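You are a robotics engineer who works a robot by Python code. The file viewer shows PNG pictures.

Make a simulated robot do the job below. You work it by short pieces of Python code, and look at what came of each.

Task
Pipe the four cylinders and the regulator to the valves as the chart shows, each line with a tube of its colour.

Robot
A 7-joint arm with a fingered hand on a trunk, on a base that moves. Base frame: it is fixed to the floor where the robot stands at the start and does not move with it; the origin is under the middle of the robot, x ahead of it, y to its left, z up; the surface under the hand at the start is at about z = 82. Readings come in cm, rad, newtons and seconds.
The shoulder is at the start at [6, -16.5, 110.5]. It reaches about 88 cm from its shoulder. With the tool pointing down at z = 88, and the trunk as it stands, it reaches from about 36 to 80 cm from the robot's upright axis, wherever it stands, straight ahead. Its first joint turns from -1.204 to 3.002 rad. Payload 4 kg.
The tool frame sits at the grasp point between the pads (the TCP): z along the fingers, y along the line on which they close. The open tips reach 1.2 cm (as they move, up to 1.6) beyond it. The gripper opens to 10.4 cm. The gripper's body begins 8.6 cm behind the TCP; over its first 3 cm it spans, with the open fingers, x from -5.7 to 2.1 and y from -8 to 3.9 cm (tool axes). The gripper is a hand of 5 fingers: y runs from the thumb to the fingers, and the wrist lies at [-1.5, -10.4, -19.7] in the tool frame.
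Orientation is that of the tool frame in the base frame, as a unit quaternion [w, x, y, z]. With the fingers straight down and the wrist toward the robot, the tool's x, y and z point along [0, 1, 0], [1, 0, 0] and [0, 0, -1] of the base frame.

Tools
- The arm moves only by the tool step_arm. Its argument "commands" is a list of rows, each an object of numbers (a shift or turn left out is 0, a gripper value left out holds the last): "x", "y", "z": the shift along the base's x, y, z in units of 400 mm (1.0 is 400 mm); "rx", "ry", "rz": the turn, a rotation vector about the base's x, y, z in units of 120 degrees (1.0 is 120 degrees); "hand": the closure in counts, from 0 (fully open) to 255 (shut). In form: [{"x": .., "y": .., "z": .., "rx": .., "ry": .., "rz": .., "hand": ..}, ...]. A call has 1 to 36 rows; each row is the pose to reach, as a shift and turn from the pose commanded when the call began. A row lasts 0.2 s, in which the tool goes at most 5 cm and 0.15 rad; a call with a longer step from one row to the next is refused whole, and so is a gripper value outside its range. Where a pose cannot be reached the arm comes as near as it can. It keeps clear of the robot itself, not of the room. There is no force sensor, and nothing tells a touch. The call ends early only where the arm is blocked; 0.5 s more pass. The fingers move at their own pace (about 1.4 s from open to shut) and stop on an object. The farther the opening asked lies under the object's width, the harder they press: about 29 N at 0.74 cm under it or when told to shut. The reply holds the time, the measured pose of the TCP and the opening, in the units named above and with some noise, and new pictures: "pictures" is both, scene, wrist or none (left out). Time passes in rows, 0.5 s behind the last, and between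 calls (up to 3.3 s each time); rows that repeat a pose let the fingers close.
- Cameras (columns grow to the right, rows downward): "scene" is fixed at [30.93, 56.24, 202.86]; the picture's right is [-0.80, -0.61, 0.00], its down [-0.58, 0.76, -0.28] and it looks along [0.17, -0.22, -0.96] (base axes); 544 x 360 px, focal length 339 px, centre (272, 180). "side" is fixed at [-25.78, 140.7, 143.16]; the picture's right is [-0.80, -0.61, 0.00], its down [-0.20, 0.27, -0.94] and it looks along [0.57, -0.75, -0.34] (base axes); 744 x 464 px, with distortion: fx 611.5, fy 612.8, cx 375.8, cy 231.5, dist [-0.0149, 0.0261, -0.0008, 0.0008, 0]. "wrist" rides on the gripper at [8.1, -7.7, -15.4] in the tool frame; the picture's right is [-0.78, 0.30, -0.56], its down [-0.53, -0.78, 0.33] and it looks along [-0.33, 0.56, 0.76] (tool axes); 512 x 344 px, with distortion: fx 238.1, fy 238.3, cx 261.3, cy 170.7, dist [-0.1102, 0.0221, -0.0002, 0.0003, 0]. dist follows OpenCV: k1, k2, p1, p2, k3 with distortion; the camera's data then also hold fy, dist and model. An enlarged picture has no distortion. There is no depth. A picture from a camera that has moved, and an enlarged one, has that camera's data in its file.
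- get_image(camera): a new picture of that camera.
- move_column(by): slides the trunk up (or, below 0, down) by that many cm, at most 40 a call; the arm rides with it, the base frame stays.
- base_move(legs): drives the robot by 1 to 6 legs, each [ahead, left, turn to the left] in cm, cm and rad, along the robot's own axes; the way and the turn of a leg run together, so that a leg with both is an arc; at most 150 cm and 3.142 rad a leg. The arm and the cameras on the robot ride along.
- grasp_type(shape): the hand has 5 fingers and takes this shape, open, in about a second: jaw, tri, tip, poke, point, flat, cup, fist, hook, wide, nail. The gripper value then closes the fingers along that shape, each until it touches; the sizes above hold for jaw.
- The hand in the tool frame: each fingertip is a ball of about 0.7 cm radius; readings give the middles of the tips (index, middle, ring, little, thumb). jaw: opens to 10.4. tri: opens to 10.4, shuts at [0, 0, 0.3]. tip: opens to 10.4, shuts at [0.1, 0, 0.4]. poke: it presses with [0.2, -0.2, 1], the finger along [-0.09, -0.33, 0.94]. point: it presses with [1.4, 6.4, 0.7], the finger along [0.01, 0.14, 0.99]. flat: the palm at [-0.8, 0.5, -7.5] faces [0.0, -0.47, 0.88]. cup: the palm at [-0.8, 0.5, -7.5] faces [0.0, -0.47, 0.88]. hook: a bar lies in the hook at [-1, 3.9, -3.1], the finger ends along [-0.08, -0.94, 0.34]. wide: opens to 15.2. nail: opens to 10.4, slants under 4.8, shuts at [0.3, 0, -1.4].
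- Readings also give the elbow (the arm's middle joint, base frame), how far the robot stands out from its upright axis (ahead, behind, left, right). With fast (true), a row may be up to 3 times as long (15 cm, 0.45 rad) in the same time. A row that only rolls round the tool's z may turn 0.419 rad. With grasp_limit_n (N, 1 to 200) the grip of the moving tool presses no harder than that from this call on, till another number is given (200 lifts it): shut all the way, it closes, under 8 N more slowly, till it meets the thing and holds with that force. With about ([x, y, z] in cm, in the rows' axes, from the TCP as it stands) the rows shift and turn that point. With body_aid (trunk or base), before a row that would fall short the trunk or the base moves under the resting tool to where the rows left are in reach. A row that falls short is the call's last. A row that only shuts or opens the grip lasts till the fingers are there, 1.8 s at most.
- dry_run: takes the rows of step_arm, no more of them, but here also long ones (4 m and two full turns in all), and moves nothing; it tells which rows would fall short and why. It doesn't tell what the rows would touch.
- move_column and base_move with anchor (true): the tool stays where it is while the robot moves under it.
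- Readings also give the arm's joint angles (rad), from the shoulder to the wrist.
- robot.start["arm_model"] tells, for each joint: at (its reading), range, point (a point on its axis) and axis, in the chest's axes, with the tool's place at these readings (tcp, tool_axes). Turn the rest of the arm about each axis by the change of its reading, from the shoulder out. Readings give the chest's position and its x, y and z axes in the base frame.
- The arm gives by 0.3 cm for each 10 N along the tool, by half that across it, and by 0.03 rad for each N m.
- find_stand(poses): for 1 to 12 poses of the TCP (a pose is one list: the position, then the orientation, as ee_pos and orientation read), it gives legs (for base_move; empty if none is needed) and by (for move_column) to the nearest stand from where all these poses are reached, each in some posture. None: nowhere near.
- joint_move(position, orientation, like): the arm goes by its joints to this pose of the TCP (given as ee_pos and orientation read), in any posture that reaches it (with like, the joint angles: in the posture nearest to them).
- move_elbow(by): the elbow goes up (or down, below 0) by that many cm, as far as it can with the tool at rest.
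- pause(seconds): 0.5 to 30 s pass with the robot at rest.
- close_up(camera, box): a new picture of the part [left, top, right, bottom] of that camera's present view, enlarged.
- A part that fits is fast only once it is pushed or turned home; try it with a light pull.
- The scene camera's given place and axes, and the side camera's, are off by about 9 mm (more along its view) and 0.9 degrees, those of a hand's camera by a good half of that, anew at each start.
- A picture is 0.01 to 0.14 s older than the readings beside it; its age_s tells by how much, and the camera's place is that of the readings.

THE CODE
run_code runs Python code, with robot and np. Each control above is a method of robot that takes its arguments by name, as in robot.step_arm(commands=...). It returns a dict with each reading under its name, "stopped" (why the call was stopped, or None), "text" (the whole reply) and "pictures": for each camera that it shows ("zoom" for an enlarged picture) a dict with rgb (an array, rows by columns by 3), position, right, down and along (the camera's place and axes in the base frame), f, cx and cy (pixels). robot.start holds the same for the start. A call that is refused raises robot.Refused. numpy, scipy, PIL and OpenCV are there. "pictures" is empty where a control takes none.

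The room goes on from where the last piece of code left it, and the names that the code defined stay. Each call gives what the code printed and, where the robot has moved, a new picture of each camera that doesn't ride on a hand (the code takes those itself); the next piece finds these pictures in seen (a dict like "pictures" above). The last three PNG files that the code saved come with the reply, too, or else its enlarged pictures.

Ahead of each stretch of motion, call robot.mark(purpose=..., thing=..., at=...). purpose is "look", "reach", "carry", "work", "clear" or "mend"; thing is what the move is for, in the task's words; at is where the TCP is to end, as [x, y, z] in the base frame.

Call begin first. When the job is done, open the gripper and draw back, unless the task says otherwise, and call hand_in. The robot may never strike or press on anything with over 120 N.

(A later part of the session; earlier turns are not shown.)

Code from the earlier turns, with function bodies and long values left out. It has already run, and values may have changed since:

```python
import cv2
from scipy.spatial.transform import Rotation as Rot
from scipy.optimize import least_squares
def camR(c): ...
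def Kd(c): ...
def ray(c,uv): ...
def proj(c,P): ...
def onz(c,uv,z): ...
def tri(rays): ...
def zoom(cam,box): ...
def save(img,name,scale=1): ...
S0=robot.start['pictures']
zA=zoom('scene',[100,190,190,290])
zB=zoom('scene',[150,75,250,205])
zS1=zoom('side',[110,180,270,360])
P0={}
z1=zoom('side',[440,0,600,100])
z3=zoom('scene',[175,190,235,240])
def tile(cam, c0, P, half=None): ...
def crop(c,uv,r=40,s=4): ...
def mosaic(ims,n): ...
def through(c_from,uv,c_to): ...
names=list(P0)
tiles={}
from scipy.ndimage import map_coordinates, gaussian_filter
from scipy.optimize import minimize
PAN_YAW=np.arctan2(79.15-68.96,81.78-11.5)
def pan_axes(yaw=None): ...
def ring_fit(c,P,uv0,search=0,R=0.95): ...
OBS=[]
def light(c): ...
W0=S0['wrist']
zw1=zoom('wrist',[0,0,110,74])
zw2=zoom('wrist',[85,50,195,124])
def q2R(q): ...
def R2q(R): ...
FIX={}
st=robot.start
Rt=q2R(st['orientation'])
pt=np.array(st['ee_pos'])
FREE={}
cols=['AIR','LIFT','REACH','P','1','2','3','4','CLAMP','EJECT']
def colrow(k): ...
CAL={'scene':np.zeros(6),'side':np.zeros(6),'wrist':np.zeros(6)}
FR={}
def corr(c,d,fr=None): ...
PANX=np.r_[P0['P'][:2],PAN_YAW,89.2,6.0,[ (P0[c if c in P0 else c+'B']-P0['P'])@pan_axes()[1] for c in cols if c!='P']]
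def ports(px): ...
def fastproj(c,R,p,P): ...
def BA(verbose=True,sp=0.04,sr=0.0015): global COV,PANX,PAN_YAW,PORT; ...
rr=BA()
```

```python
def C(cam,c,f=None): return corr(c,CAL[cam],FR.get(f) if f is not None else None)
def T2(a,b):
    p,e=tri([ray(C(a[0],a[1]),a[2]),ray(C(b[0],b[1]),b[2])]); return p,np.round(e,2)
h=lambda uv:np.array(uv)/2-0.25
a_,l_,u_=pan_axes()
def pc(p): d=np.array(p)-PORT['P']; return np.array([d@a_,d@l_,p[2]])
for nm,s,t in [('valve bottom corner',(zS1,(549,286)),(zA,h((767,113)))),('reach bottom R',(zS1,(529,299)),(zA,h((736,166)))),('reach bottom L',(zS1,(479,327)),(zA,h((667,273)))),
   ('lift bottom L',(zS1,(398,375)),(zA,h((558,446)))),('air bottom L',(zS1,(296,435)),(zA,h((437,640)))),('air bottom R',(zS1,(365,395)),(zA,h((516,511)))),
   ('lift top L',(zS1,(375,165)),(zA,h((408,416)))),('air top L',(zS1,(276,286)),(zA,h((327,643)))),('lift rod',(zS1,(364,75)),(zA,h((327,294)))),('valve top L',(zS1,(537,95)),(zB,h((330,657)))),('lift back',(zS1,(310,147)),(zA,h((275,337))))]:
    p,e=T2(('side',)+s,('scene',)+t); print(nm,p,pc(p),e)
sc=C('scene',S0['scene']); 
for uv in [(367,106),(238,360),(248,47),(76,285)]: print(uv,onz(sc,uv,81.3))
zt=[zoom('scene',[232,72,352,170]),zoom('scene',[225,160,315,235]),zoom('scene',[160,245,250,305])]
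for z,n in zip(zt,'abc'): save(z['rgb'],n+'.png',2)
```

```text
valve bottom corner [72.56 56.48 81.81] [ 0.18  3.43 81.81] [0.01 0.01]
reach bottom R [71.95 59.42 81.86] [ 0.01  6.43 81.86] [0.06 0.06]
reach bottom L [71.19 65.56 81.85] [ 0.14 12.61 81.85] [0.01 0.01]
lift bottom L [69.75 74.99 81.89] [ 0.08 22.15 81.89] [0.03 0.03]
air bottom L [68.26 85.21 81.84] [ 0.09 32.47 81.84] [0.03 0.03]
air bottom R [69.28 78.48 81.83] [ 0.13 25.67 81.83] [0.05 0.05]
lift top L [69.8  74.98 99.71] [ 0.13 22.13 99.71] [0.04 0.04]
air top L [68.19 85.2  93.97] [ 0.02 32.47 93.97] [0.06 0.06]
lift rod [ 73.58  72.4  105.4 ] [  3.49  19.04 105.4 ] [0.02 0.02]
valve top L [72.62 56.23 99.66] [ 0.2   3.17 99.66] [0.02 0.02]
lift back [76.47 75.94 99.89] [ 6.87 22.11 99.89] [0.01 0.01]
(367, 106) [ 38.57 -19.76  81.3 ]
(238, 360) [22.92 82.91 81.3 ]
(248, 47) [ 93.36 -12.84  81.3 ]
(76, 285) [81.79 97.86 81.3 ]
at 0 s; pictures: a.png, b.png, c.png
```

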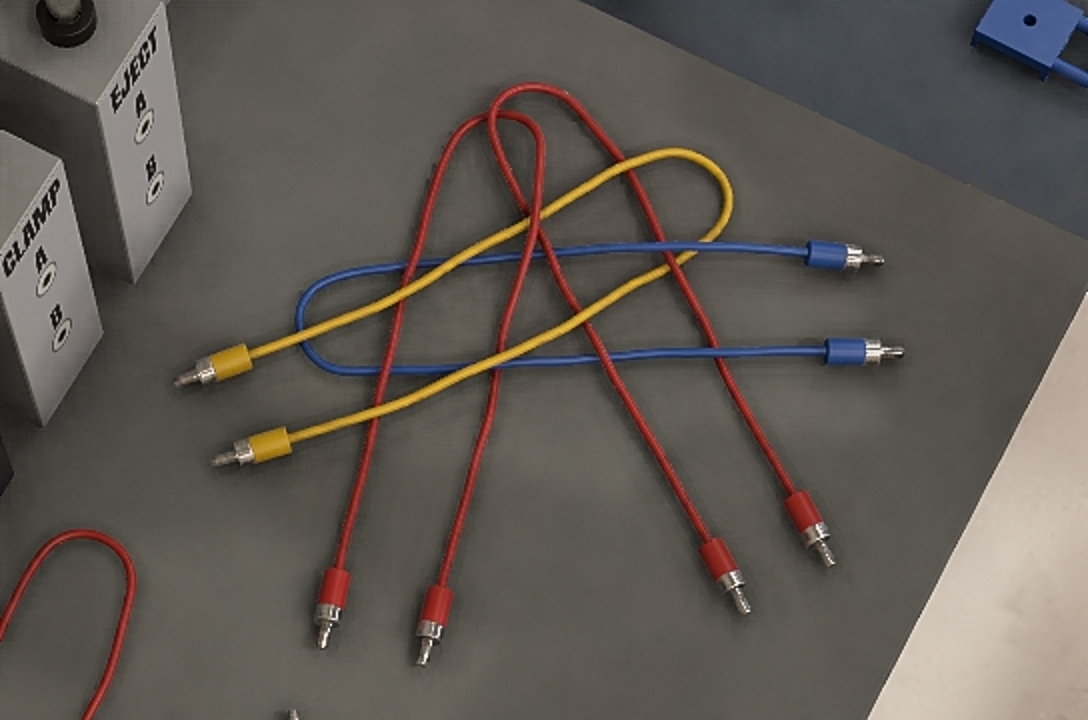

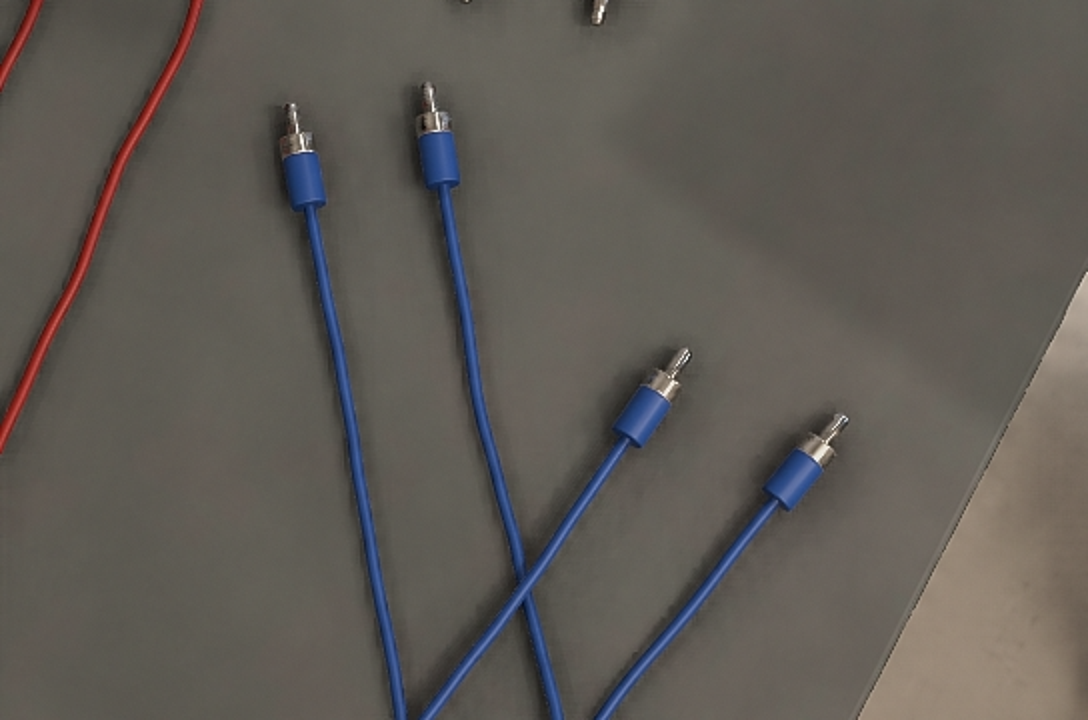

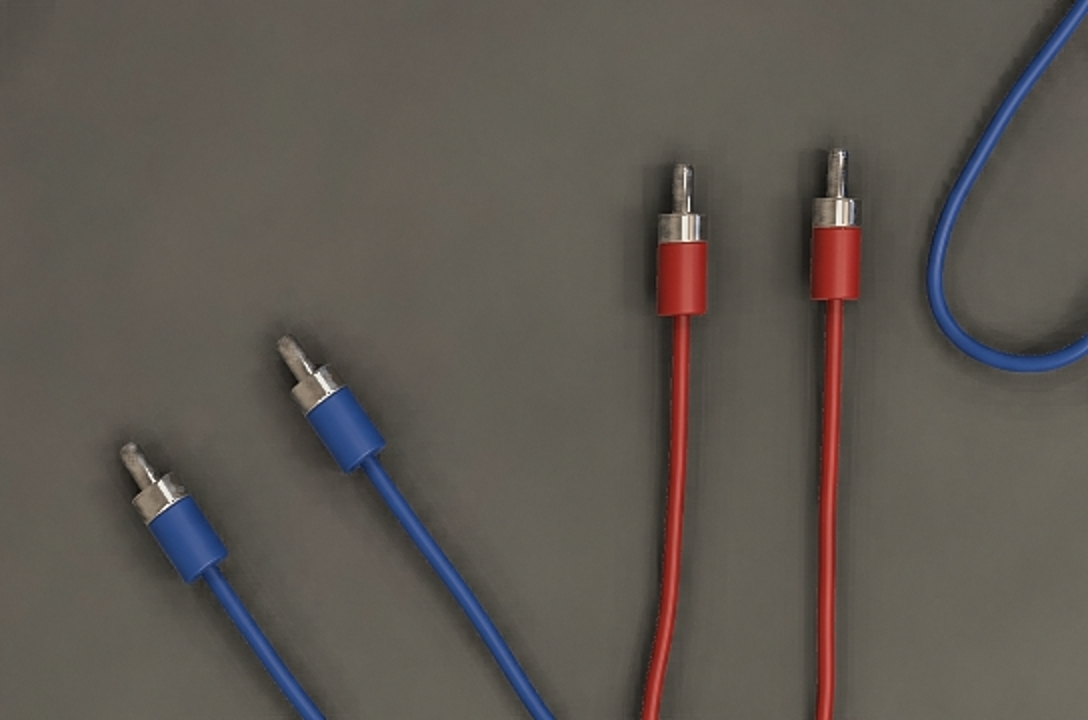

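```python
ZT=81.84
clicks={'Y1':(0,(176,385),(249,357)),'Y2':(0,(213,462),(290,440)),'R2a':(0,(323,648),(338,569)),'R2b':(0,(422,665),(440,587)),
'R3a':(0,(746,612),(710,541)),'R3b':(0,(832,566),(796,494)),'B1a':(0,(884,261),(808,253)),'B1b':(0,(904,352),(826,351)),
'B2a':(1,(290,103),(309,205)),'B2b':(1,(428,83),(443,184)),'B3a':(1,(687,349),(628,440)),'B3b':(1,(844,415),(778,501)),
'R4a':(2,(684,164),(681,315)),'R4b':(2,(838,150),(834,299)),'B4a':(2,(127,444),(209,569)),'B4b':(2,(285,337),(366,460))}
PL={}
for k,(i,t,b) in clicks.items():
    c=C('scene',zt[i]); PL[k]=(onz(c,h(t),ZT+.7),onz(c,h(b),ZT+.7))
c=C('scene',z3)
PL['R1a']=(onz(c,h((346,446)),ZT+.7),onz(c,h((414,288)),ZT+.7)); PL['R1b']=(onz(c,h((541,519)),ZT+.7),onz(c,h((608,360)),ZT+.7))
for k,(t,b) in PL.items():
    d=t-b; print(k,'tip',t,'back',b,'len',round(np.linalg.norm(d),2),'head',round(np.degrees(np.arctan2(d[1],d[0]))),'panel',pc((t+b)/2)[:2])
def plen(c,pts): 
    P=np.array([onz(c,p,ZT+.4) for p in pts]); return np.linalg.norm(np.diff(P,axis=0),axis=1).sum()
c=C('scene',zt[0])
print('Y',plen(c,[h(p) for p in [(249,357),(400,295),(500,235),(620,168),(670,152),(710,165),(729,195),(710,238),(620,293),(500,358),(400,403),(290,440)]]))
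print('R2',plen(c,[h(p) for p in [(338,569),(385,380),(425,220),(455,135),(500,113),(538,130),(537,215),(502,340),(440,587)]]))
print('R3',plen(c,[h(p) for p in [(710,541),(590,335),(510,180),(492,120),(505,95),(535,86),(570,98),(625,168),(720,360),(796,494)]]))
print('B1',plen(c,[h(p) for p in [(808,253),(650,245),(400,265),(330,278),(300,320),(315,360),(360,372),(600,358),(826,351)]]))
sc=C('scene',S0['scene'])
print('R1',plen(sc,[(196,209),(207,183),(215,165),(222,148),(228,144),(234,148),(235,157),(222,187),(210,214)]))
print('B2',plen(sc,[(246,182),(251,215),(256,245),(260,254),(267,256),(272,250),(270,232),(264,205),(260,180)]))
print('B3',plen(sc,[(278,206),(255,237),(238,262),(238,271),(244,275),(250,273),(260,255),(295,212)]))
print('R4',plen(sc,[(217,270),(216,300),(208,335),(207,352),(214,359),(222,355),(226,330),(229,269)]))
print('B4',plen(sc,[(178,294),(205,335),(222,358),(232,360),(235,350),(225,332),(192,285)]))
```

```text
Y1 tip [73.09 16.96 82.54] back [71.   13.36 82.54] len 4.16 head 60 panel [ -6.32 -37.38]
Y2 tip [68.83 19.24 82.54] back [66.37 15.83 82.54] len 4.21 head 54 panel [-10.38 -34.38]
R2a tip [58.   23.97 82.54] back [59.99 20.07 82.54] len 4.38 head 117 panel [-18.24 -28.7 ]
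R2b tip [53.4  21.66 82.54] back [55.19 17.7  82.54] len 4.35 head 114 panel [-23.23 -30.34]
R3a tip [41.78  9.32 82.54] back [45.5   7.23 82.54] len 4.27 head 151 panel [-35.42 -40.08]
R3b tip [39.66  4.56 82.54] back [43.41  2.37 82.54] len 4.35 head 150 panel [-38.2  -44.53]
B1a tip [ 47.23 -11.61  82.54] back [50.76 -9.54 82.54] len 4.09 head -150 panel [-32.86 -59.5 ]
B1b tip [43.4  -7.8  82.54] back [46.75 -5.35 82.54] len 4.15 head -144 panel [-36.16 -54.97]
B2a tip [60.96 31.39 82.54] back [57.84 34.18 82.54] len 4.19 head -42 panel [-16.28 -18.11]
B2b tip [57.17 27.52 82.54] back [54.22 30.42 82.54] len 4.13 head -45 panel [-20.49 -21.35]
B3a tip [42.84 30.03 82.54] back [42.54 34.21 82.54] len 4.19 head -86 panel [-32.91 -16.34]
B3b tip [36.57 28.53 82.54] back [36.65 32.7  82.54] len 4.17 head -91 panel [-39.14 -16.95]
R4a tip [48.68 62.14 82.54] back [46.07 65.45 82.54] len 4.22 head -52 panel [-23.68  14.32]
R4b tip [45.36 59.16 82.54] back [42.84 62.49 82.54] len 4.17 head -53 panel [-27.35  11.85]
B4a tip [56.4  77.6  82.54] back [52.31 78.75 82.54] len 4.24 head -16 panel [-14.69  27.53]
B4b tip [54.73 72.7  82.54] back [50.69 73.87 82.54] len 4.21 head -16 panel [-17.02  22.93]
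R1a tip [64.27 57.41 82.54] back [65.5  53.36 82.54] len 4.23 head 107 panel [-7.57  3.45]
R1b tip [59.24 55.9  82.54] back [60.45 51.85 82.54] len 4.23 head 107 panel [-12.78   2.69]
Y 58.66980319734689
R2 58.432437243379496
R3 58.6141992378087
B1 58.62664281446303
R1 57.65452073126457
B2 57.8911510584051
B3 58.520478982646125
R4 58.81103667853128
B4 56.77066807191687
at 0 s; pictures: none, as the robot has not moved
```

```python
AM=robot.start['arm_model']
AX=np.array(AM['axis'],float); AX/=np.linalg.norm(AX,axis=1)[:,None]; PT=np.array(AM['point'],float); Q0=np.array(AM['at']); QR=np.array(AM['range'])
T0R=np.array(AM['tool_axes'],float).T; T0p=np.array(AM['tcp'],float)
def rod(a,t):
    K=np.array([[0,-a[2],a[1]],[a[2],0,-a[0]],[-a[1],a[0],0]]); return np.eye(3)+np.sin(t)*K+(1-np.cos(t))*K@K
def fk(q):
    R=np.eye(3);p=np.zeros(3);pts=[];axs=[]
    for i in range(7):
        pts.append(R@PT[i]+p); axs.append(R@AX[i])
        Ri=rod(AX[i],q[i]-Q0[i]); p=p+R@(PT[i]-Ri@PT[i]); R=R@Ri
    return R@T0p+p,R@T0R,np.array(pts),np.array(axs)
def rv(R): return Rot.from_matrix(R).as_rotvec()
QM=QR.mean(1); QH=(QR[:,1]-QR[:,0])/2
def ik(p,R,q,it=60,center=0.0):
    q=np.array(q,float)
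    for _ in range(it):
        pp,RR,pts,axs=fk(q); e=np.r_[(p-pp)/30,rv(R@RR.T)]
        J=np.vstack([np.cross(axs,pp-pts).T/30,axs.T])
        Ji=J.T@np.linalg.inv(J@J.T+1e-4*np.eye(6))
        s=(q-QM)/QH
        dq=Ji@e-center*(np.eye(7)-Ji@J)@(s**5)
        n=np.abs(dq).max()
        if n>0.3: dq*=0.3/n
        q=np.clip(q+dq,QR[:,0],QR[:,1])
        if n<1e-4: break
    pp,RR,_,_=fk(q); return q,np.linalg.norm(p-pp)+30*np.linalg.norm(rv(R@RR.T))
def margin(q): return np.minimum(q-QR[:,0],QR[:,1]-q)
TILT=np.radians(30)
def handR(head,tilt=None,roll=0.):
    t=TILT if tilt is None else tilt
    a=np.array([np.cos(head),np.sin(head),0]);u=np.array([0,0,1.])
    x=np.cos(t)*a+np.sin(t)*u; z=np.sin(t)*a-np.cos(t)*u
    return rod(a,roll)@np.array([x,np.cross(z,x),z]).T
def frompan(a,l,z): return np.r_[(PORT['P']+a*a_+l*l_)[:2],z]
def tochest(stand,p,R):
    x,y,hd,z=stand; Rz=rod([0,0,1],hd); return Rz.T@(p-np.array([x+.45*np.cos(hd),y+.45*np.sin(hd),z])),Rz.T@R
def interp(p0,R0,p1,R1,n,yaw=None):
    w=rv(R1@R0.T)
    return [(p0+(p1-p0)*s,Rot.from_rotvec(w*s).as_matrix()@R0) for s in np.linspace(0,1,n+1)[1:]]
def follow(stand,path,q):
    out=[]
    for p,R in path:
        q,e=ik(*tochest(stand,p,R),q,it=15,center=0.15); out.append((q,e))
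    return out
def head(k): d=PL[k][0]-PL[k][1]; return np.arctan2(d[1],d[0])
def gp(k): d=PL[k][0]-PL[k][1]; return PL[k][1]+d/np.linalg.norm(d)*1.0
print(fk(Q0)[2], np.linalg.norm(PT[3]-PT[1]),np.linalg.norm(PT[5]-PT[3]))
def evalstand(stand,k,port,q0=Q0,show=False):
    pg,Rg=gp(k),handR(head(k)); pi,Ri=PORT[port]-2*a_,handR(PAN_YAW)
    # from the insert pose out to the pick pose
    ps,Rs=fk(q0)[:2]; pcI,RcI=tochest(stand,pi,Ri); q=q0
    for p,R in interp(ps,Rs,pcI,RcI,8): q,e=ik(p,R,q,it=15,center=.15)
    q,e=ik(pcI,RcI,q,center=.15)
    o=[(q,e)]+follow(stand,interp(pi,Ri,pg,Rg,8),q)
    m=min(margin(q).min() for q,e in o); er=max(e for q,e in o)
    if show:
        for q,e in o: print(q,round(e,2),fk(q)[2][3])
    return m,er
for zc in (120,135):
  for hd in (8,-15):
    for k,port in [('R1a','1B'),('Y2','P'),('B2a','REACHB'),('B3a','4A'),('R4a','3B'),('B4a','LIFTA'),('R2a','4B'),('R3a','2B'),('B1b','EJECTB')]:
        row=[]
        for l in (-40,-25,-10,5,20,35,50):
            s=frompan(-70,l,0); m,e=evalstand((s[0],s[1],np.radians(hd),zc),k,port); row.append('%5.2f'%m if e<0.5 else '  -  ')
        print(zc,hd,k,port,' '.join(row))
```

```text
[[  5.72  -9.27   0.02]
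 [  5.72 -16.27   0.04]
 [ 12.92 -21.87   4.61]
 [ 30.29 -33.34  16.31]
 [ 34.55 -26.06  22.45]
 [ 40.56  -8.33  33.54]
 [ 43.89  -8.34  29.16]] 34.05558250859909 32.06003587022323
120 8 R1a 1B   -     -    0.25  0.19  0.06   -     -  
120 8 Y2 P   -     -    0.03  0.14  0.24   -     -  
120 8 B2a REACHB   -     -     -    0.23  0.29  0.44  0.43
120 8 B3a 4A   -    0.04  0.19  0.20  0.17  0.19   -  
120 8 R4a 3B   -     -     -     -    0.20  0.22   -  
120 8 B4a LIFTA   -     -     -     -    0.10  0.27  0.31
120 8 R2a 4B   -    0.09   -     -     -     -     -  
120 8 R3a 2B   -     -     -     -     -     -     -  
120 8 B1b EJECTB  0.11  0.16  0.15   -     -     -     -  
120 -15 R1a 1B   -     -     -    0.10   -     -     -  
120 -15 Y2 P   -     -     -     -    0.30   -     -  
120 -15 B2a REACHB   -     -     -     -    0.08  0.41   -  
120 -15 B3a 4A   -     -    0.01  0.17  0.20   -     -  
120 -15 R4a 3B   -     -     -     -     -    0.19   -  
120 -15 B4a LIFTA   -     -     -     -     -    0.05  0.36
120 -15 R2a 4B   -     -     -     -     -     -     -  
120 -15 R3a 2B   -     -     -     -     -     -     -  
120 -15 B1b EJECTB   -    0.06  0.05   -     -     -     -  
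135 8 R1a 1B   -     -     -     -     -     -     -  
135 8 Y2 P   -     -     -     -     -     -     -  
135 8 B2a REACHB   -     -     -     -    0.49  0.42   -  
135 8 B3a 4A   -     -    0.23  0.30  0.35  0.40   -  
135 8 R4a 3B   -     -     -     -    0.23  0.31   -  
135 8 B4a LIFTA   -     -     -     -     -    0.39  0.41
135 8 R2a 4B   -     -     -     -     -     -     -  
135 8 R3a 2B   -     -     -     -     -     -     -  
135 8 B1b EJECTB  0.06  0.26  0.27   -     -     -     -  
135 -15 R1a 1B   -     -     -     -     -     -     -  
135 -15 Y2 P   -     -     -     -     -     -     -  
135 -15 B2a REACHB   -     -     -     -     -     -     -  
135 -15 B3a 4A   -     -     -    0.21  0.29   -     -  
135 -15 R4a 3B   -     -     -     -     -     -     -  
135 -15 B4a LIFTA   -     -     -     -     -     -    0.28
135 -15 R2a 4B   -     -     -     -     -     -     -  
135 -15 R3a 2B   -     -     -     -     -     -     -  
135 -15 B1b EJECTB   -     -     -     -     -     -     -
at 0 s; pictures: none, as the robot has not moved
```

```python
s=frompan(-70,-5,0)
print(evalstand((s[0],s[1],np.radians(8),120),'R1a','1B',show=True))
for zc,aa in ((118,-70),(118,-64),(128,-64)):
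  for hd in (8,30,55):
    for k,port in [('R1a','1B'),('Y2','P'),('Y1','AIR'),('B2a','REACHB'),('B3a','4A'),('R4a','3B'),('B4a','LIFTA'),('R2a','4B'),('R3a','2B'),('B1b','EJECTB')]:
        row=[]
        for l in (-55,-40,-25,-10,5,20,35,50):
            s=frompan(aa,l,0); m,e=evalstand((s[0],s[1],np.radians(hd),zc),k,port); row.append('%5.2f'%m if e<0.5 else '  -  ')
        print(zc,aa,hd,'%4s %7s'%(k,port),' '.join(row))
```

```text
[ 1.5  -0.01 -2.02  1.04 -2.11  1.56 -0.2 ] 0.0 [ 39.55 -14.29  -3.32]
[ 1.51  0.07 -2.05  1.22 -2.21  1.46 -0.25] 0.0 [ 39.66 -16.93  -2.7 ]
[ 1.52  0.14 -2.05  1.35 -2.32  1.36 -0.33] 0.0 [ 39.53 -19.42  -2.55]
[ 1.51  0.22 -2.05  1.44 -2.44  1.24 -0.43] 0.0 [ 39.18 -21.89  -2.89]
[ 1.48  0.29 -2.02  1.5  -2.55  1.1  -0.57] 0.0 [ 38.57 -24.36  -3.86]
[ 1.41  0.37 -1.94  1.52 -2.63  0.95 -0.77] 0.0 [ 37.63 -26.73  -5.64]
[ 1.33  0.43 -1.83  1.51 -2.63  0.8  -1.05] 0.0 [ 36.41 -28.6   -8.08]
[ 1.25  0.45 -1.72  1.46 -2.51  0.64 -1.41] 0.0 [ 35.46 -29.45 -10.07]
[ 1.26  0.44 -1.74  1.38 -2.22  0.47 -1.81] 0.0 [ 35.69 -29.08  -9.84]
(np.float64(0.23084648501605898), np.float64(0.0023863232508332696))
118 -70 8  R1a      1B   -     -     -    0.26  0.23  0.11   -     -  
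118 -70 8   Y2       P   -     -     -    0.05  0.18  0.27   -     -  
118 -70 8   Y1     AIR   -     -     -     -     -     -     -     -  
118 -70 8  B2a  REACHB   -     -     -     -    0.23  0.27  0.41  0.45
118 -70 8  B3a      4A   -     -    0.03  0.18  0.19  0.15  0.16   -  
118 -70 8  R4a      3B   -     -     -     -    0.00  0.20  0.21   -  
118 -70 8  B4a   LIFTA   -     -     -     -     -    0.11  0.27  0.29
118 -70 8  R2a      4B   -     -    0.14   -     -     -     -     -  
118 -70 8  R3a      2B   -     -     -     -     -     -     -     -  
118 -70 8  B1b  EJECTB   -    0.11  0.15  0.12   -     -     -     -  
118 -70 30  R1a      1B   -     -    0.30  0.17  0.13  0.00   -     -  
118 -70 30   Y2       P   -     -     -     -    0.04  0.21   -     -  
118 -70 30   Y1     AIR   -     -     -     -     -     -     -     -  
118 -70 30  B2a  REACHB   -     -     -    0.20  0.18  0.22  0.41  0.38
118 -70 30  B3a      4A   -     -    0.15  0.15  0.06  0.07  0.33   -  
118 -70 30  R4a      3B   -     -     -     -    0.18  0.14  0.08  0.10
118 -70 30  B4a   LIFTA   -     -     -     -    0.09  0.22  0.22  0.19
118 -70 30  R2a      4B   -    0.07  0.03   -    0.15   -     -     -  
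118 -70 30  R3a      2B   -     -     -     -    0.02   -     -     -  
118 -70 30  B1b  EJECTB  0.08  0.15  0.12  0.10  0.05   -     -     -  
118 -70 55  R1a      1B   -     -    0.17  0.07   -     -    0.15   -  
118 -70 55   Y2       P   -     -     -     -     -     -     -     -  
118 -70 55   Y1     AIR   -     -     -     -     -     -     -     -  
118 -70 55  B2a  REACHB   -     -     -    0.15  0.13  0.31  0.57  0.59
118 -70 55  B3a      4A   -    0.10  0.06   -    0.46  0.47  0.53   -  
118 -70 55  R4a      3B   -     -     -    0.10   -    0.00  0.31   -  
118 -70 55  B4a   LIFTA   -     -     -     -    0.17  0.11  0.05  0.46
118 -70 55  R2a      4B  0.05   -     -     -    0.03   -     -     -  
118 -70 55  R3a      2B   -     -     -     -     -     -     -     -  
118 -70 55  B1b  EJECTB  0.12  0.07  0.17  0.58   -     -     -     -  
118 -64 8  R1a      1B   -     -     -    0.19  0.13  0.16   -     -  
118 -64 8   Y2       P   -     -     -    0.00  0.08  0.18   -     -  
118 -64 8   Y1     AIR   -     -     -     -     -    0.02   -     -  
118 -64 8  B2a  REACHB   -     -     -     -    0.24  0.23  0.35  0.37
118 -64 8  B3a      4A   -     -    0.12  0.23  0.19  0.12  0.13  0.27
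118 -64 8  R4a      3B   -     -     -     -    0.06  0.23  0.18  0.15
118 -64 8  B4a   LIFTA   -     -     -     -     -    0.13  0.27  0.25
118 -64 8  R2a      4B   -     -    0.04   -     -     -     -     -  
118 -64 8  R3a      2B   -     -     -     -     -     -     -     -  
118 -64 8  B1b  EJECTB  0.00  0.17  0.19  0.14  0.09   -     -     -  
118 -64 30  R1a      1B   -     -    0.21  0.08  0.03  0.03  0.12   -  
118 -64 30   Y2       P   -     -     -     -     -    0.04   -     -  
118 -64 30   Y1     AIR   -     -     -     -     -    0.07   -     -  
118 -64 30  B2a  REACHB   -     -     -    0.21  0.16  0.17  0.36  0.35
118 -64 30  B3a      4A   -    0.03  0.20  0.13  0.00  0.11  0.59  0.51
118 -64 30  R4a      3B   -     -     -    0.00  0.15  0.05  0.01  0.09
118 -64 30  B4a   LIFTA   -     -     -     -    0.09  0.24  0.17  0.12
118 -64 30  R2a      4B   -     -     -     -    0.00  0.16   -     -  
118 -64 30  R3a      2B   -     -     -     -     -     -     -     -  
118 -64 30  B1b  EJECTB  0.15  0.18  0.11  0.08  0.27   -     -     -  
118 -64 55  R1a      1B   -    0.22  0.09   -     -     -    0.07   -  
118 -64 55   Y2       P   -     -     -     -     -     -     -     -  
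118 -64 55   Y1     AIR   -     -     -     -     -     -     -     -  
118 -64 55  B2a  REACHB   -     -    0.15  0.15  0.09  0.25  0.49  0.42
118 -64 55  B3a      4A   -    0.13  0.03   -    0.28  0.35  0.39   -  
118 -64 55  R4a      3B   -     -     -    0.05   -    0.02  0.30  0.35
118 -64 55  B4a   LIFTA   -     -     -     -    0.16  0.04  0.03  0.28
118 -64 55  R2a      4B   -     -     -     -     -     -     -     -  
118 -64 55  R3a      2B   -     -     -     -     -     -     -     -  
118 -64 55  B1b  EJECTB  0.14  0.05  0.28  0.46  0.18   -     -     -  
128 -64 8  R1a      1B   -     -     -    0.00   -     -     -     -  
128 -64 8   Y2       P   -     -     -     -     -     -     -     -  
128 -64 8   Y1     AIR   -     -     -     -     -     -     -     -  
128 -64 8  B2a  REACHB   -     -     -     -    0.27  0.36  0.39  0.27
128 -64 8  B3a      4A   -     -    0.12  0.24  0.24  0.25  0.33   -  
128 -64 8  R4a      3B   -     -     -     -    0.00  0.25  0.26  0.27
128 -64 8  B4a   LIFTA   -     -     -     -     -    0.10  0.29  0.33
128 -64 8  R2a      4B   -     -     -     -     -    0.08   -     -  
128 -64 8  R3a      2B   -     -     -     -     -     -     -     -  
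128 -64 8  B1b  EJECTB   -    0.19  0.25  0.26   -     -     -     -  
128 -64 30  R1a      1B   -     -    0.03   -     -     -     -     -  
128 -64 30   Y2       P   -     -     -     -     -     -     -     -  
128 -64 30   Y1     AIR   -     -     -     -     -     -     -     -  
128 -64 30  B2a  REACHB   -     -     -    0.25  0.29  0.34  0.28  0.23
128 -64 30  B3a      4A   -    0.05  0.22  0.21  0.18  0.29  0.47   -  
128 -64 30  R4a      3B   -     -     -     -    0.25  0.22  0.22  0.30
128 -64 30  B4a   LIFTA   -     -     -     -    0.02  0.26  0.27  0.29
128 -64 30  R2a      4B   -     -     -     -     -     -     -     -  
128 -64 30  R3a      2B   -     -     -     -     -     -     -     -  
128 -64 30  B1b  EJECTB  0.18  0.24  0.24  0.23   -     -     -     -  
128 -64 55  R1a      1B   -     -     -     -     -     -     -     -  
128 -64 55   Y2       P   -     -     -     -     -     -     -     -  
128 -64 55   Y1     AIR   -     -     -     -     -     -     -     -  
128 -64 55  B2a  REACHB   -     -     -    0.27  0.28  0.41  0.35  0.26
128 -64 55  B3a      4A   -    0.20  0.17  0.14  0.43  0.33  0.31   -  
128 -64 55  R4a      3B   -     -     -    0.22  0.16  0.22  0.13   -  
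128 -64 55  B4a   LIFTA   -     -     -     -    0.25  0.20  0.22  0.41
128 -64 55  R2a      4B   -     -     -     -     -     -     -     -  
128 -64 55  R3a      2B   -     -     -     -     -     -     -     -  
128 -64 55  B1b  EJECTB  0.23  0.23  0.36  0.31   -     -     -     -
at 0 s; pictures: none, as the robot has not moved
```

```python
s=frompan(-68.5,8,0)
for k,port in [('R1a','1B'),('B2a','REACHB'),('R1b','REACHA'),('B2b','1A'),('R4b','3B'),('R4a','LIFTB'),('Y1','P')]:
    print(k,port,np.round(evalstand((s[0],s[1],PAN_YAW,118),k,port),2))
ST=dict(robot.start); NF=[0]
def upd(r):
    global ST
    ST=r; NF[0]+=1
    if r.get('stopped'): print('STOPPED',r['stopped'])
    return r
def pose(): return np.array(ST['ee_pos'],float),q2R(ST['orientation'])
def drive(a,l,hd=None,**kw):
    x,y,th=ST['robot x, y, heading']; hd=PAN_YAW if hd is None else hd
    t=frompan(a,l,0)[:2]-[x,y]; dth=hd-th
    # a leg is an arc: the chord lies half the turn off the leg's own direction
    c,s_=np.cos(th+dth/2),np.sin(th+dth/2); k=1 if abs(dth)<1e-3 else (dth/2)/np.sin(dth/2)
    leg=[float(k*(c*t[0]+s_*t[1])),float(k*(-s_*t[0]+c*t[1])),float(dth)]
    r=upd(robot.base_move(legs=[leg],**kw)); x,y,th=r['robot x, y, heading']; print('leg',np.round(leg,2),'now',pc([x,y,0])[:2],np.degrees(th).round(1)); return r
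robot.mark(purpose='reach',thing='red tube, first end (for 1B)',at=[float(v) for v in gp('R1a')])
r=upd(robot.grasp_type(shape='tip')); print(r['text'])
r=drive(-68.5,8); print(r['text'])
```

```text
R1a 1B [0.21 0.  ]
B2a REACHB [0.24 0.  ]
R1b REACHA [0.21 0.  ]
B2b 1A [0.22 0.  ]
R4b 3B [0.17 0.  ]
R4a LIFTB [0.04 0.  ]
Y1 P [0.23 0.  ]
t: 0.9
ee_pos: [51.63, -7.29, 124.04]
orientation: [-0.002, 0.707, 0.707, 0.0]
finger_gap: 10.31
shape: tip
fingertips: [[0.14, 5.83, 0.29], [-0.92, -0.38, -4.26], [-2.5, -0.73, -4.99], [-3.66, -0.97, -5.47], [-0.05, -5.96, 0.15]]
joint angles: [2.131, 0.583, -1.283, 1.595, -1.637, 1.813, -2.147]
elbow: [30.54, -33.63, 126.73]
trunk travel left (down, up): [-60.0, 31.0]
robot x, y, heading: [-0.2, -0.2, -0.0]
stands out: [58.4, 24.0, 24.0, 41.4]
chest position: [0.26, -0.21, 110.53]
chest axes: [[1.0, 0.0, -0.0025], [0.0, 1.0, 0.0021], [0.0025, -0.0021, 1.0]]
leg [ 7.86 50.86  0.15] now [-68.2    7.78] 8.3
t: 4.3
ee_pos: [56.36, 51.15, 123.99]
orientation: [-0.002, 0.653, 0.757, -0.001]
finger_gap: 10.39
shape: tip
fingertips: [[-0.07, 5.82, 0.23], [-0.96, -0.38, -4.68], [-2.54, -0.68, -5.52], [-3.54, -0.84, -6.03], [0.01, -5.99, 0.18]]
joint angles: [2.133, 0.581, -1.283, 1.593, -1.637, 1.813, -2.149]
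elbow: [39.37, 22.2, 126.56]
trunk travel left (down, up): [-60.0, 31.0]
robot x, y, heading: [4.27, 50.87, 0.145]
stands out: [58.5, 24.0, 24.0, 41.3]
chest position: [4.46, 50.6, 110.45]
chest axes: [[0.9889, 0.1484, -0.0025], [-0.1484, 0.9889, 0.0019], [0.0028, -0.0015, 1.0]]
at 4 s; pictures: scene, side
```

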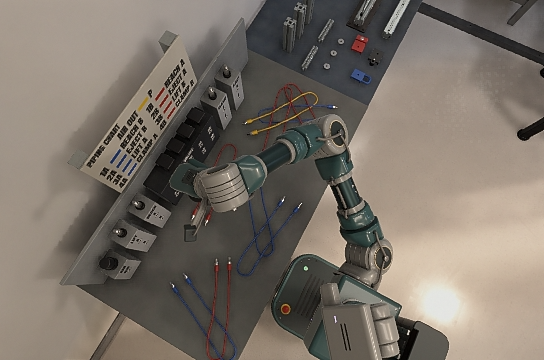

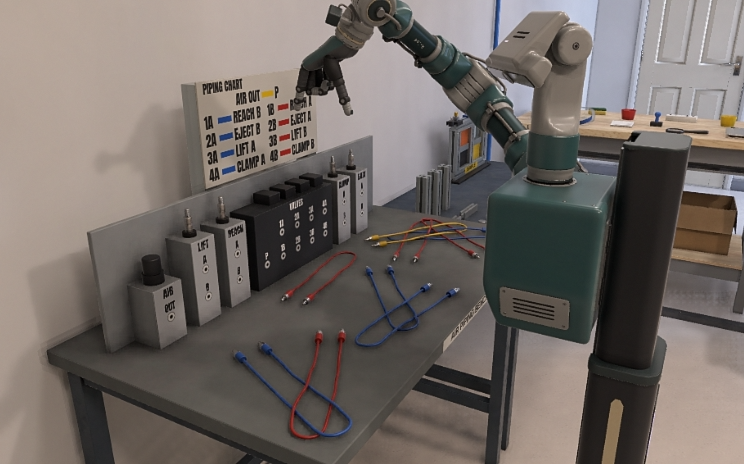

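```python
def zoomat(cam,P,k=6,base=None):
    c0=base if base is not None else robot.get_image(camera=cam)['pictures'][cam]
    uv=proj(C(cam,c0),P); H,W=c0['rgb'].shape[:2]; hw,hh=W/(2*k),H/(2*k)
    l=int(np.clip(round(uv[0]-hw),0,W-2*hw)); t=int(np.clip(round(uv[1]-hh),0,H-2*hh))
    return zoom(cam,[l,t,l+int(round(2*hw)),t+int(round(2*hh))])
def inview(c,P,m=4):
    Q=camR(c)@(np.array(P)-c['position'])
    if Q[2]<1 or np.hypot(Q[0],Q[1])/Q[2]>1.8: return False
    uv=proj(c,P); H,W=c['rgb'].shape[:2]; return m<uv[0]<W-m and m<uv[1]<H-m
USED=set()
def look_ports(search=14,thr=0.06,fn='ports.png',add=True,only=None):
    c0=robot.get_image(camera='wrist')['pictures']['wrist']; ims=[]; f=NF[0]; got=[]
    for k in (only or names):
        if k in USED or not inview(C('wrist',c0),PORT[k]): continue
        d=np.linalg.norm(PORT[k]-c0['position'])
        if (c0['position']-PORT[k])@a_/d>-0.12: continue
        z=zoomat('wrist',PORT[k],k=float(np.clip(d/8,2.5,5)),base=c0); cz=C('wrist',z); uv=proj(cz,PORT[k])
        q,e=ring_fit(cz,PORT[k],uv,search=search); ok=e<thr
        im=crop(z,uv,40,2); cv2.drawMarker(im,(80,80),(255,0,0),cv2.MARKER_CROSS,8,1); cv2.drawMarker(im,tuple(np.round(80+2*(q-uv)).astype(int).tolist()),(0,255,0),cv2.MARKER_CROSS,8,1)
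        cv2.putText(im,'%s %.2f'%(k,e),(2,14),0,0.45,(0,255,0) if ok else (255,0,0),1); ims.append(im)
        if ok:
            got.append('%s(%.1f,%.1f)'%(k,*(q-uv)))
            if add: OBS.append(('wrist',light(z),k,q,0.5,f))
    print('ports seen:',' '.join(got))
    if ims and fn: save(mosaic(ims,min(6,len(ims))),fn)
    return c0
c0=look_ports(); save(c0['rgb'],'w.png',2)
zh=zoomat('side',np.array(ST['ee_pos'])+[-2,0,5],k=5); save(zh['rgb'],'h.png',1.5)
```

```text
ports seen: AIR(9.5,-0.5) LIFTA(9.6,-0.3) LIFTB(8.7,-0.5) REACHA(8.7,-0.4) REACHB(7.9,-0.4) P(7.6,-0.3) 1A(7.5,-0.2) 2A(7.1,0.2) 3A(6.7,0.4) 2B(6.7,0.2) 3B(6.3,0.3) 4B(5.9,0.6)
at 4 s; pictures: ports.png, w.png, h.png
```

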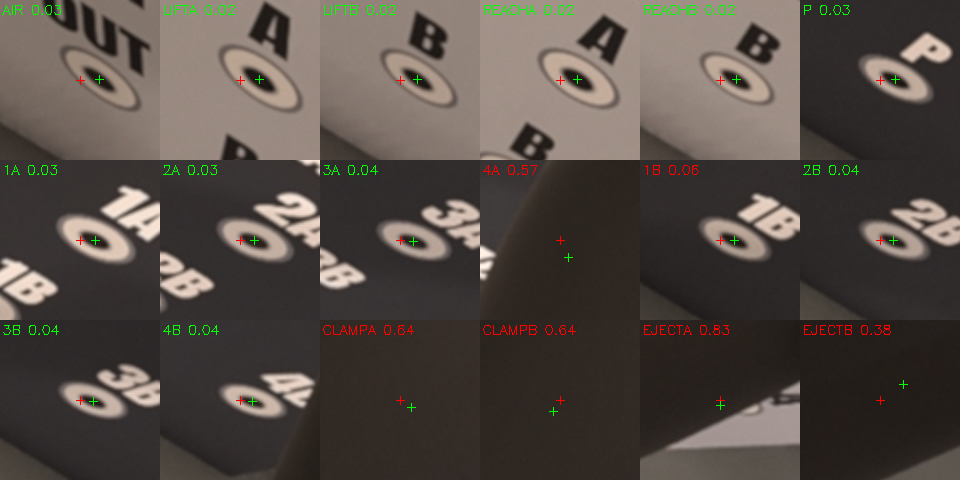

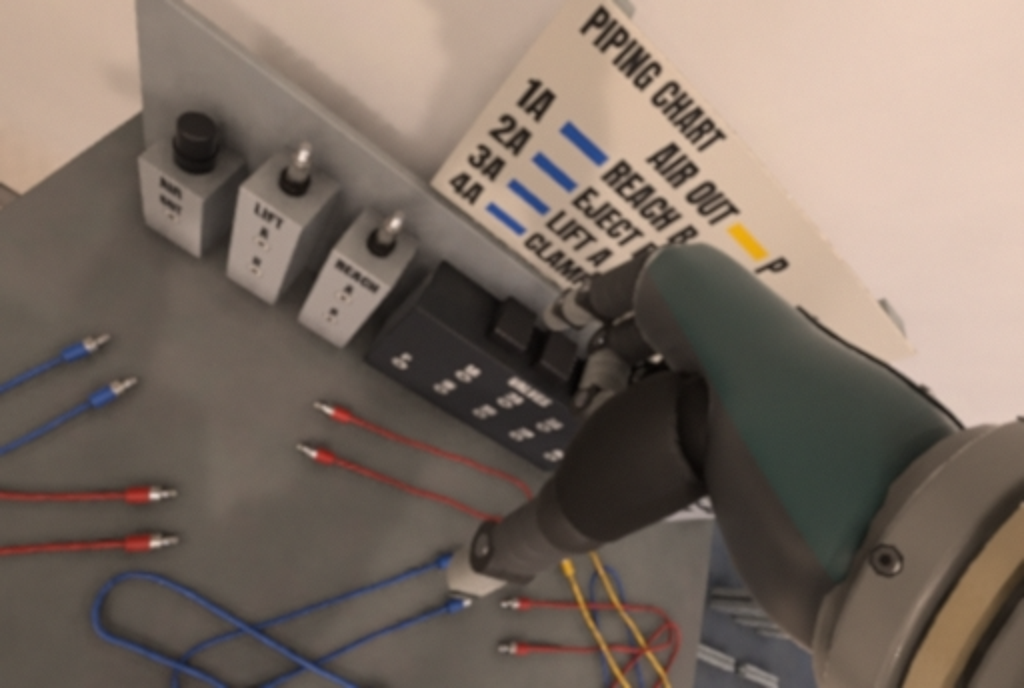

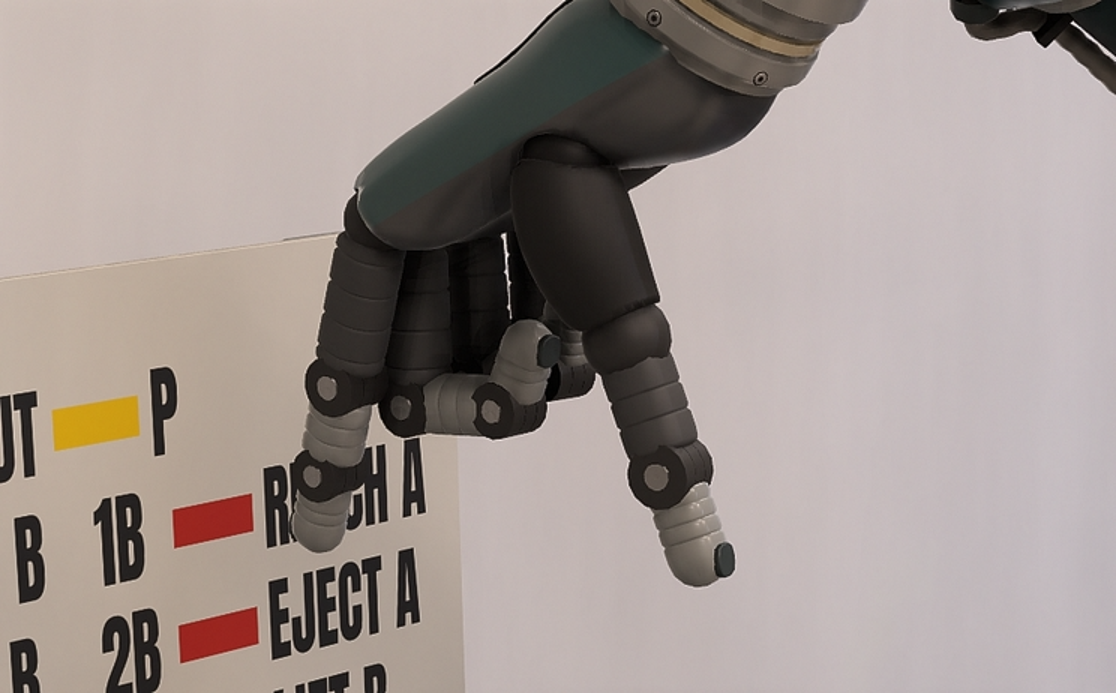

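```python
NOM=np.array([6.0,29,19,9.5,-6,-12,-18,-24,-33.5,-43])
import inspect
def BA(verbose=True,sp=0.05,sr=0.0015):
    global PANX,PORT,PAN_YAW,COV,a_,l_,u_
    fids=sorted({o[5] for o in OBS if o[5] is not None}); fp=list(FREE)+list(FIX)
    x0=np.r_[CAL['scene'],CAL['side'],CAL['wrist'],PANX,np.concatenate([FR.get(f,np.zeros(6)) for f in fids]),np.concatenate([FREE[k] if k in FREE else FIX[k][0] for k in fp])]
    R0=np.array([camR(o[1]) for o in OBS]); p0=np.array([o[1]['position'] for o in OBS]); n=len(PANX)
    ci=np.array([['scene','side','wrist'].index(o[0]) for o in OBS]); fi=np.array([len(fids) if o[5] is None else fids.index(o[5]) for o in OBS])
    pn=names+fp; pi=np.array([pn.index(o[2]) for o in OBS]); f_=np.array([o[1]['f'] for o in OBS]); cc=np.array([[o[1]['cx'],o[1]['cy']] for o in OBS])
    UV=np.array([o[3] for o in OBS]); SG=np.array([o[4] for o in OBS])
    def un(x):
        i=18+n; return x[:18].reshape(3,6),x[18:i],x[i:i+6*len(fids)].reshape(-1,6),x[i+6*len(fids):].reshape(-1,3)
    def res(x,raw=False):
        cal,px,fr,fpts=un(x); pp=ports(px); pts=np.vstack([[pp[k] for k in names],fpts])
        fz=np.vstack([fr,np.zeros(6)])
        R=R0@Rot.from_rotvec(fz[:,3:]).as_matrix()[fi].transpose(0,2,1); p=p0+fz[fi,:3]+np.einsum('nji,nj->ni',R,cal[ci,:3])
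        R=Rot.from_rotvec(cal[:,3:]).as_matrix()[ci]@R; Q=np.einsum('nij,nj->ni',R,pts[pi]-p)
        e=Q[:,:2]/Q[:,2:]*f_[:,None]+cc-UV
        if raw: return e
        r=[(e/SG[:,None]).ravel(),(cal/(np.array([1,1,.55])[:,None]*np.array([.55,.55,.9,.01,.01,.01]))).ravel(),(fr/np.array([sp]*3+[sr]*3)).ravel(),(px[4:]-NOM)/0.02]
        for j,k in enumerate(fp):
            if k in FIX: r.append((fpts[j]-FIX[k][0])/FIX[k][1])
        return np.concatenate(r)
    s=least_squares(res,x0,x_scale='jac',loss='soft_l1',f_scale=3)
    cal,PANX,fr,fpts=un(s.x); CAL.update(zip(['scene','side','wrist'],cal)); FR.update(zip(fids,fr)); PORT=ports(PANX); PAN_YAW=PANX[2]; a_,l_,u_=pan_axes()
    for j,k in enumerate(fp):
        if k in FREE: FREE[k]=fpts[j]
    COV=np.sqrt(np.diag(np.linalg.pinv(s.jac.T@s.jac))); rr=res(s.x,True)
    print('BA cost',round(s.cost,1),'n',len(OBS),'panel',PANX[:2],np.degrees(PANX[2]).round(2),PANX[3].round(2),'+-',COV[18:22])
    if verbose:
        for i,k in enumerate(CAL): print(k,CAL[k][:3],np.degrees(CAL[k][3:]),'+-',COV[6*i:6*i+3],np.degrees(COV[6*i+3:6*i+6]))
        print(PANX[4:]); print('frames',{f:(FR[f][:3].round(2).tolist(),np.degrees(FR[f][3:]).round(2).tolist()) for f in fids[-4:]})
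        for o,e in zip(OBS,rr):
            if np.linalg.norm(e)>3*o[4]: print('  big',o[0],o[2],o[5],e)
    return rr
pt,Rt=pose()
FIX['thumb1']=(pt+Rt@np.array([0,-5.98,0.17]),0.1); FIX['index1']=(pt+Rt@np.array([-0.07,5.82,0.25]),0.1)
OBS.append(('side',light(zh),'thumb1',np.array([696,556])/1.5,1.5,None)); OBS.append(('side',light(zh),'index1',np.array([320,525])/1.5,1.5,None))
rr=BA(); print(rr[-14:])
```

```text
BA cost 9.1 n 62 panel [72.9  52.88] 8.21 87.41 +- [0.19 0.24 0.   0.1 ]
scene [ 0.6  -0.31 -0.14] [ 0.32 -0.55 -0.54] +- [0.25 0.3  0.16] [0.1  0.11 0.1 ]
side [-0.72  0.63  1.04] [ 0.31 -0.12  0.05] +- [0.27 0.17 0.31] [0.07 0.11 0.09]
wrist [-0.16  0.26 -0.21] [ 0.06 -0.02  0.44] +- [0.2  0.13 0.2 ] [0.11 0.09 0.1 ]
[  6.01  29.    19.     9.5   -6.01 -12.   -18.   -24.   -33.5  -43.  ]
frames {0: ([0.01, -0.02, 0.02], [-0.02, -0.03, -0.04]), 2: ([-0.02, 0.02, -0.02], [-0.0, 0.05, 0.06])}
[[ 0.07  0.12]
 [-0.16 -0.01]
 [ 0.08  0.02]
 [-0.12  0.05]
 [ 0.17 -0.1 ]
 [-0.13  0.04]
 [-0.09  0.12]
 [-0.03  0.01]
 [-0.03 -0.06]
 [-0.03 -0.09]
 [ 0.06 -0.02]
 [ 0.1  -0.05]
 [ 0.06  0.2 ]
 [ 0.18  0.46]]
at 4 s; pictures: none, as the robot has not moved
```

```python
from scipy.interpolate import PchipInterpolator
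from scipy.spatial.transform import RotationSpline, Slerp
CMD=list(pose()); HAND=[0]
def g2h(g): return int(np.clip(round(255*(1-g/10.4)),0,255))
def plan(wps,v=4.0,w=0.13,start=None,ease=True):
    # wps: list of (p,R[,hand]); one flowing path through them
    p0,R0=start or CMD
    P=[np.array(p0,float)]+[np.array(x[0],float) for x in wps]; Rs=[R0]+[x[1] for x in wps]
    H=[HAND[0]]
    for x in wps: H.append(x[2] if len(x)>2 and x[2] is not None else H[-1])
    d=[max(np.linalg.norm(P[i+1]-P[i])/v,np.linalg.norm(rv(Rs[i+1]@Rs[i].T))/w,0.3) for i in range(len(wps))]
    s=np.r_[0,np.cumsum(d)]; fp=PchipInterpolator(s,np.array(P)); fr=Slerp(s,Rot.from_matrix(np.array(Rs)))
    ss=np.linspace(0,s[-1],400); pp=fp(ss); rr=fr(ss)
    ds=np.maximum(np.linalg.norm(np.diff(pp,axis=0),axis=1)/v,(rr[1:]*rr[:-1].inv()).magnitude()/w)+1e-6
    cs=np.r_[0,np.cumsum(ds)]; L=cs[-1]
    n=int(np.ceil(L+(1.0 if ease and L>1.5 else 0))); n=max(n,1)
    wt=np.ones(n)
    if ease and n>=3: wt[0]=.55; wt[-1]=.45
    t=np.interp(np.cumsum(wt)/wt.sum()*L,cs,ss); t[-1]=s[-1]
    return [(fp(x),fr(x).as_matrix(),int(round(np.interp(x,s,H)))) for x in t]
def torows(path,base=None):
    p0,R0=base or CMD; rows=[]
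    for p,R,hh in path:
        d=(p-p0)/40; w=rv(R@R0.T)/np.radians(120)
        rows.append(dict(x=float(d[0]),y=float(d[1]),z=float(d[2]),rx=float(w[0]),ry=float(w[1]),rz=float(w[2]),hand=int(hh)))
    return rows
def status():
    p,R=pose(); ft=np.array(ST['fingertips'])
    print('t %.1f tcp(pan)'%ST['t'],pc(p),'err',p-CMD[0],np.degrees(rv(R@CMD[1].T)),'gap',ST['finger_gap'],'idx',ft[0],'th',ft[4],'q',np.array(ST['joint angles']),'chest z',ST['chest position'][2])
def run(path,**kw):
    for i in range(0,len(path),36):
        seg=path[i:i+36]; r=upd(robot.step_arm(commands=torows(seg),**kw))
        if r.get('stopped'):
            print(r['text']); CMD[:]=pose(); HAND[0]=seg[-1][2]; status(); return False
        CMD[:]=[seg[-1][0],seg[-1][1]]; HAND[0]=seg[-1][2]
    status(); return True
def dry(path):
    st=max(1,int(np.ceil(len(path)/36))); pp=path[::-1][::st][::-1]
    r=robot.dry_run(commands=torows(pp)); print(len(path),'rows:',r['text'])
PINCH=np.array([0.05,-0.05,0.35])
def tcp_for(point,R,off=None): return np.array(point)-R@(PINCH if off is None else off)
up=lambda d:np.array([0,0,d*1.])
for zc in (110.5,118):
    print(zc,[np.round(evalstand((4.27,50.87,.145,zc),k,port),2).tolist() for k,port in [('R1a','1B'),('B2a','REACHB'),('R1b','REACHA'),('B2b','1A'),('R4b','3B'),('Y1','P')]])
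Rg=handR(head('R1a')); Ri=handR(PAN_YAW)
pa=plan([(tcp_for(gp('R1a')+up(4),Rg),Rg,g2h(3.4)),(tcp_for(gp('R1a'),Rg),Rg),(tcp_for(gp('R1a')+up(4),Rg),Rg),(tcp_for(PORT['1B']-5*a_,Ri),Ri),(tcp_for(PORT['1B']-1.5*a_,Ri),Ri)])
dry(pa)
```

```text
110.5 [[0.37, 0.0], [0.19, 0.0], [0.32, 0.0], [0.18, 0.0], [0.16, 0.0], [0.37, 0.0]]
118 [[0.2, 0.0], [0.24, 0.0], [0.2, 0.0], [0.22, 0.0], [0.17, 0.0], [0.22, 0.0]]
27 rows: every row is in reach
fingertips at the last pose, as now bent (base frame): [[72.8, 41.0, 87.7], [68.7, 46.7, 91.4], [66.9, 46.8, 91.3], [65.7, 46.7, 91.3], [71.1, 52.7, 87.6]]
at 4 s; pictures: scene, side
```

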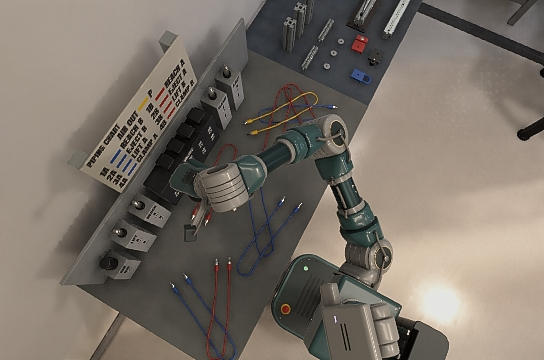

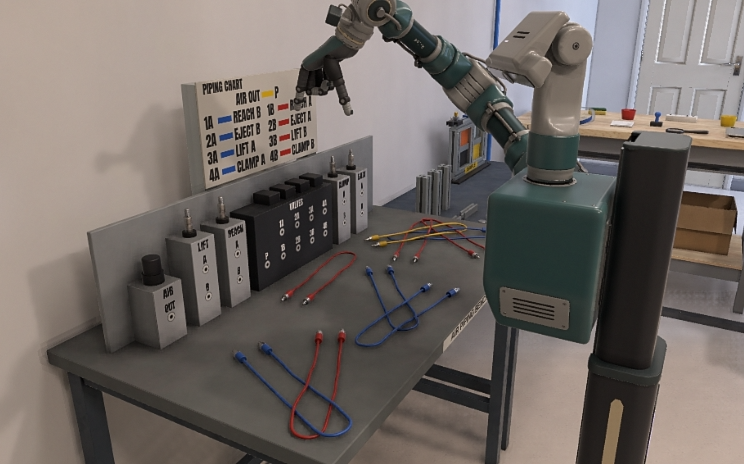

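```python
ZT=PANX[3]-5.5
def setpl():
    for k,(i,t,b) in clicks.items():
        c=C('scene',zt[i]); PL[k]=(onz(c,h(t),ZT+.7),onz(c,h(b),ZT+.7))
    c=C('scene',z3)
    PL['R1a']=(onz(c,h((346,446)),ZT+.7),onz(c,h((414,288)),ZT+.7)); PL['R1b']=(onz(c,h((541,519)),ZT+.7),onz(c,h((608,360)),ZT+.7))
setpl(); print(ZT,gp('R1a'),pc(gp('R1a')))
Rg=handR(head('R1a'))
robot.mark(purpose='reach',thing='red tube, first end (for 1B)',at=[float(v) for v in gp('R1a')])
p=tcp_for(gp('R1a'),Rg)
run(plan([(p+up(14)-2*a_,Slerp([0,1],Rot.from_matrix([CMD[1],Rg]))(0.9).as_matrix(),g2h(3.4)),(p+up(3),Rg,g2h(3.4))]))
print(ST['fingertips'])
c0=look_ports(); save(c0['rgb'],'w.png',2)
zh=zoomat('side',np.array(ST['ee_pos'])+[0,0,1],k=6); save(zh['rgb'],'h.png',1.5)
```

```text
81.91325586086009 [65.26 54.15 82.61] [-7.38  2.35 82.61]
t 7.6 tcp(pan) [-7.69  2.33 85.99] err [-0.42  0.14  0.1 ] [-0.18  0.01  0.11] gap 3.22 idx [-0.03  2.22  0.37] th [-0.02 -2.47  0.37] q [ 1.26  0.85 -1.38  1.71 -1.91  0.76 -2.21] chest z 110.43
[[-0.03, 2.22, 0.37], [-0.96, -0.38, -4.68], [-2.54, -0.68, -5.52], [-3.56, -0.72, -6.17], [-0.02, -2.47, 0.37]]
ports seen: AIR(-9.2,-4.5) LIFTA(-7.4,-3.7) LIFTB(-7.4,-3.0) REACHA(-5.9,-2.4) REACHB(-6.5,-2.0) 1A(-6.0,-1.0)
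at 8 s; pictures: scene, side, ports.png, w.png, h.png
```

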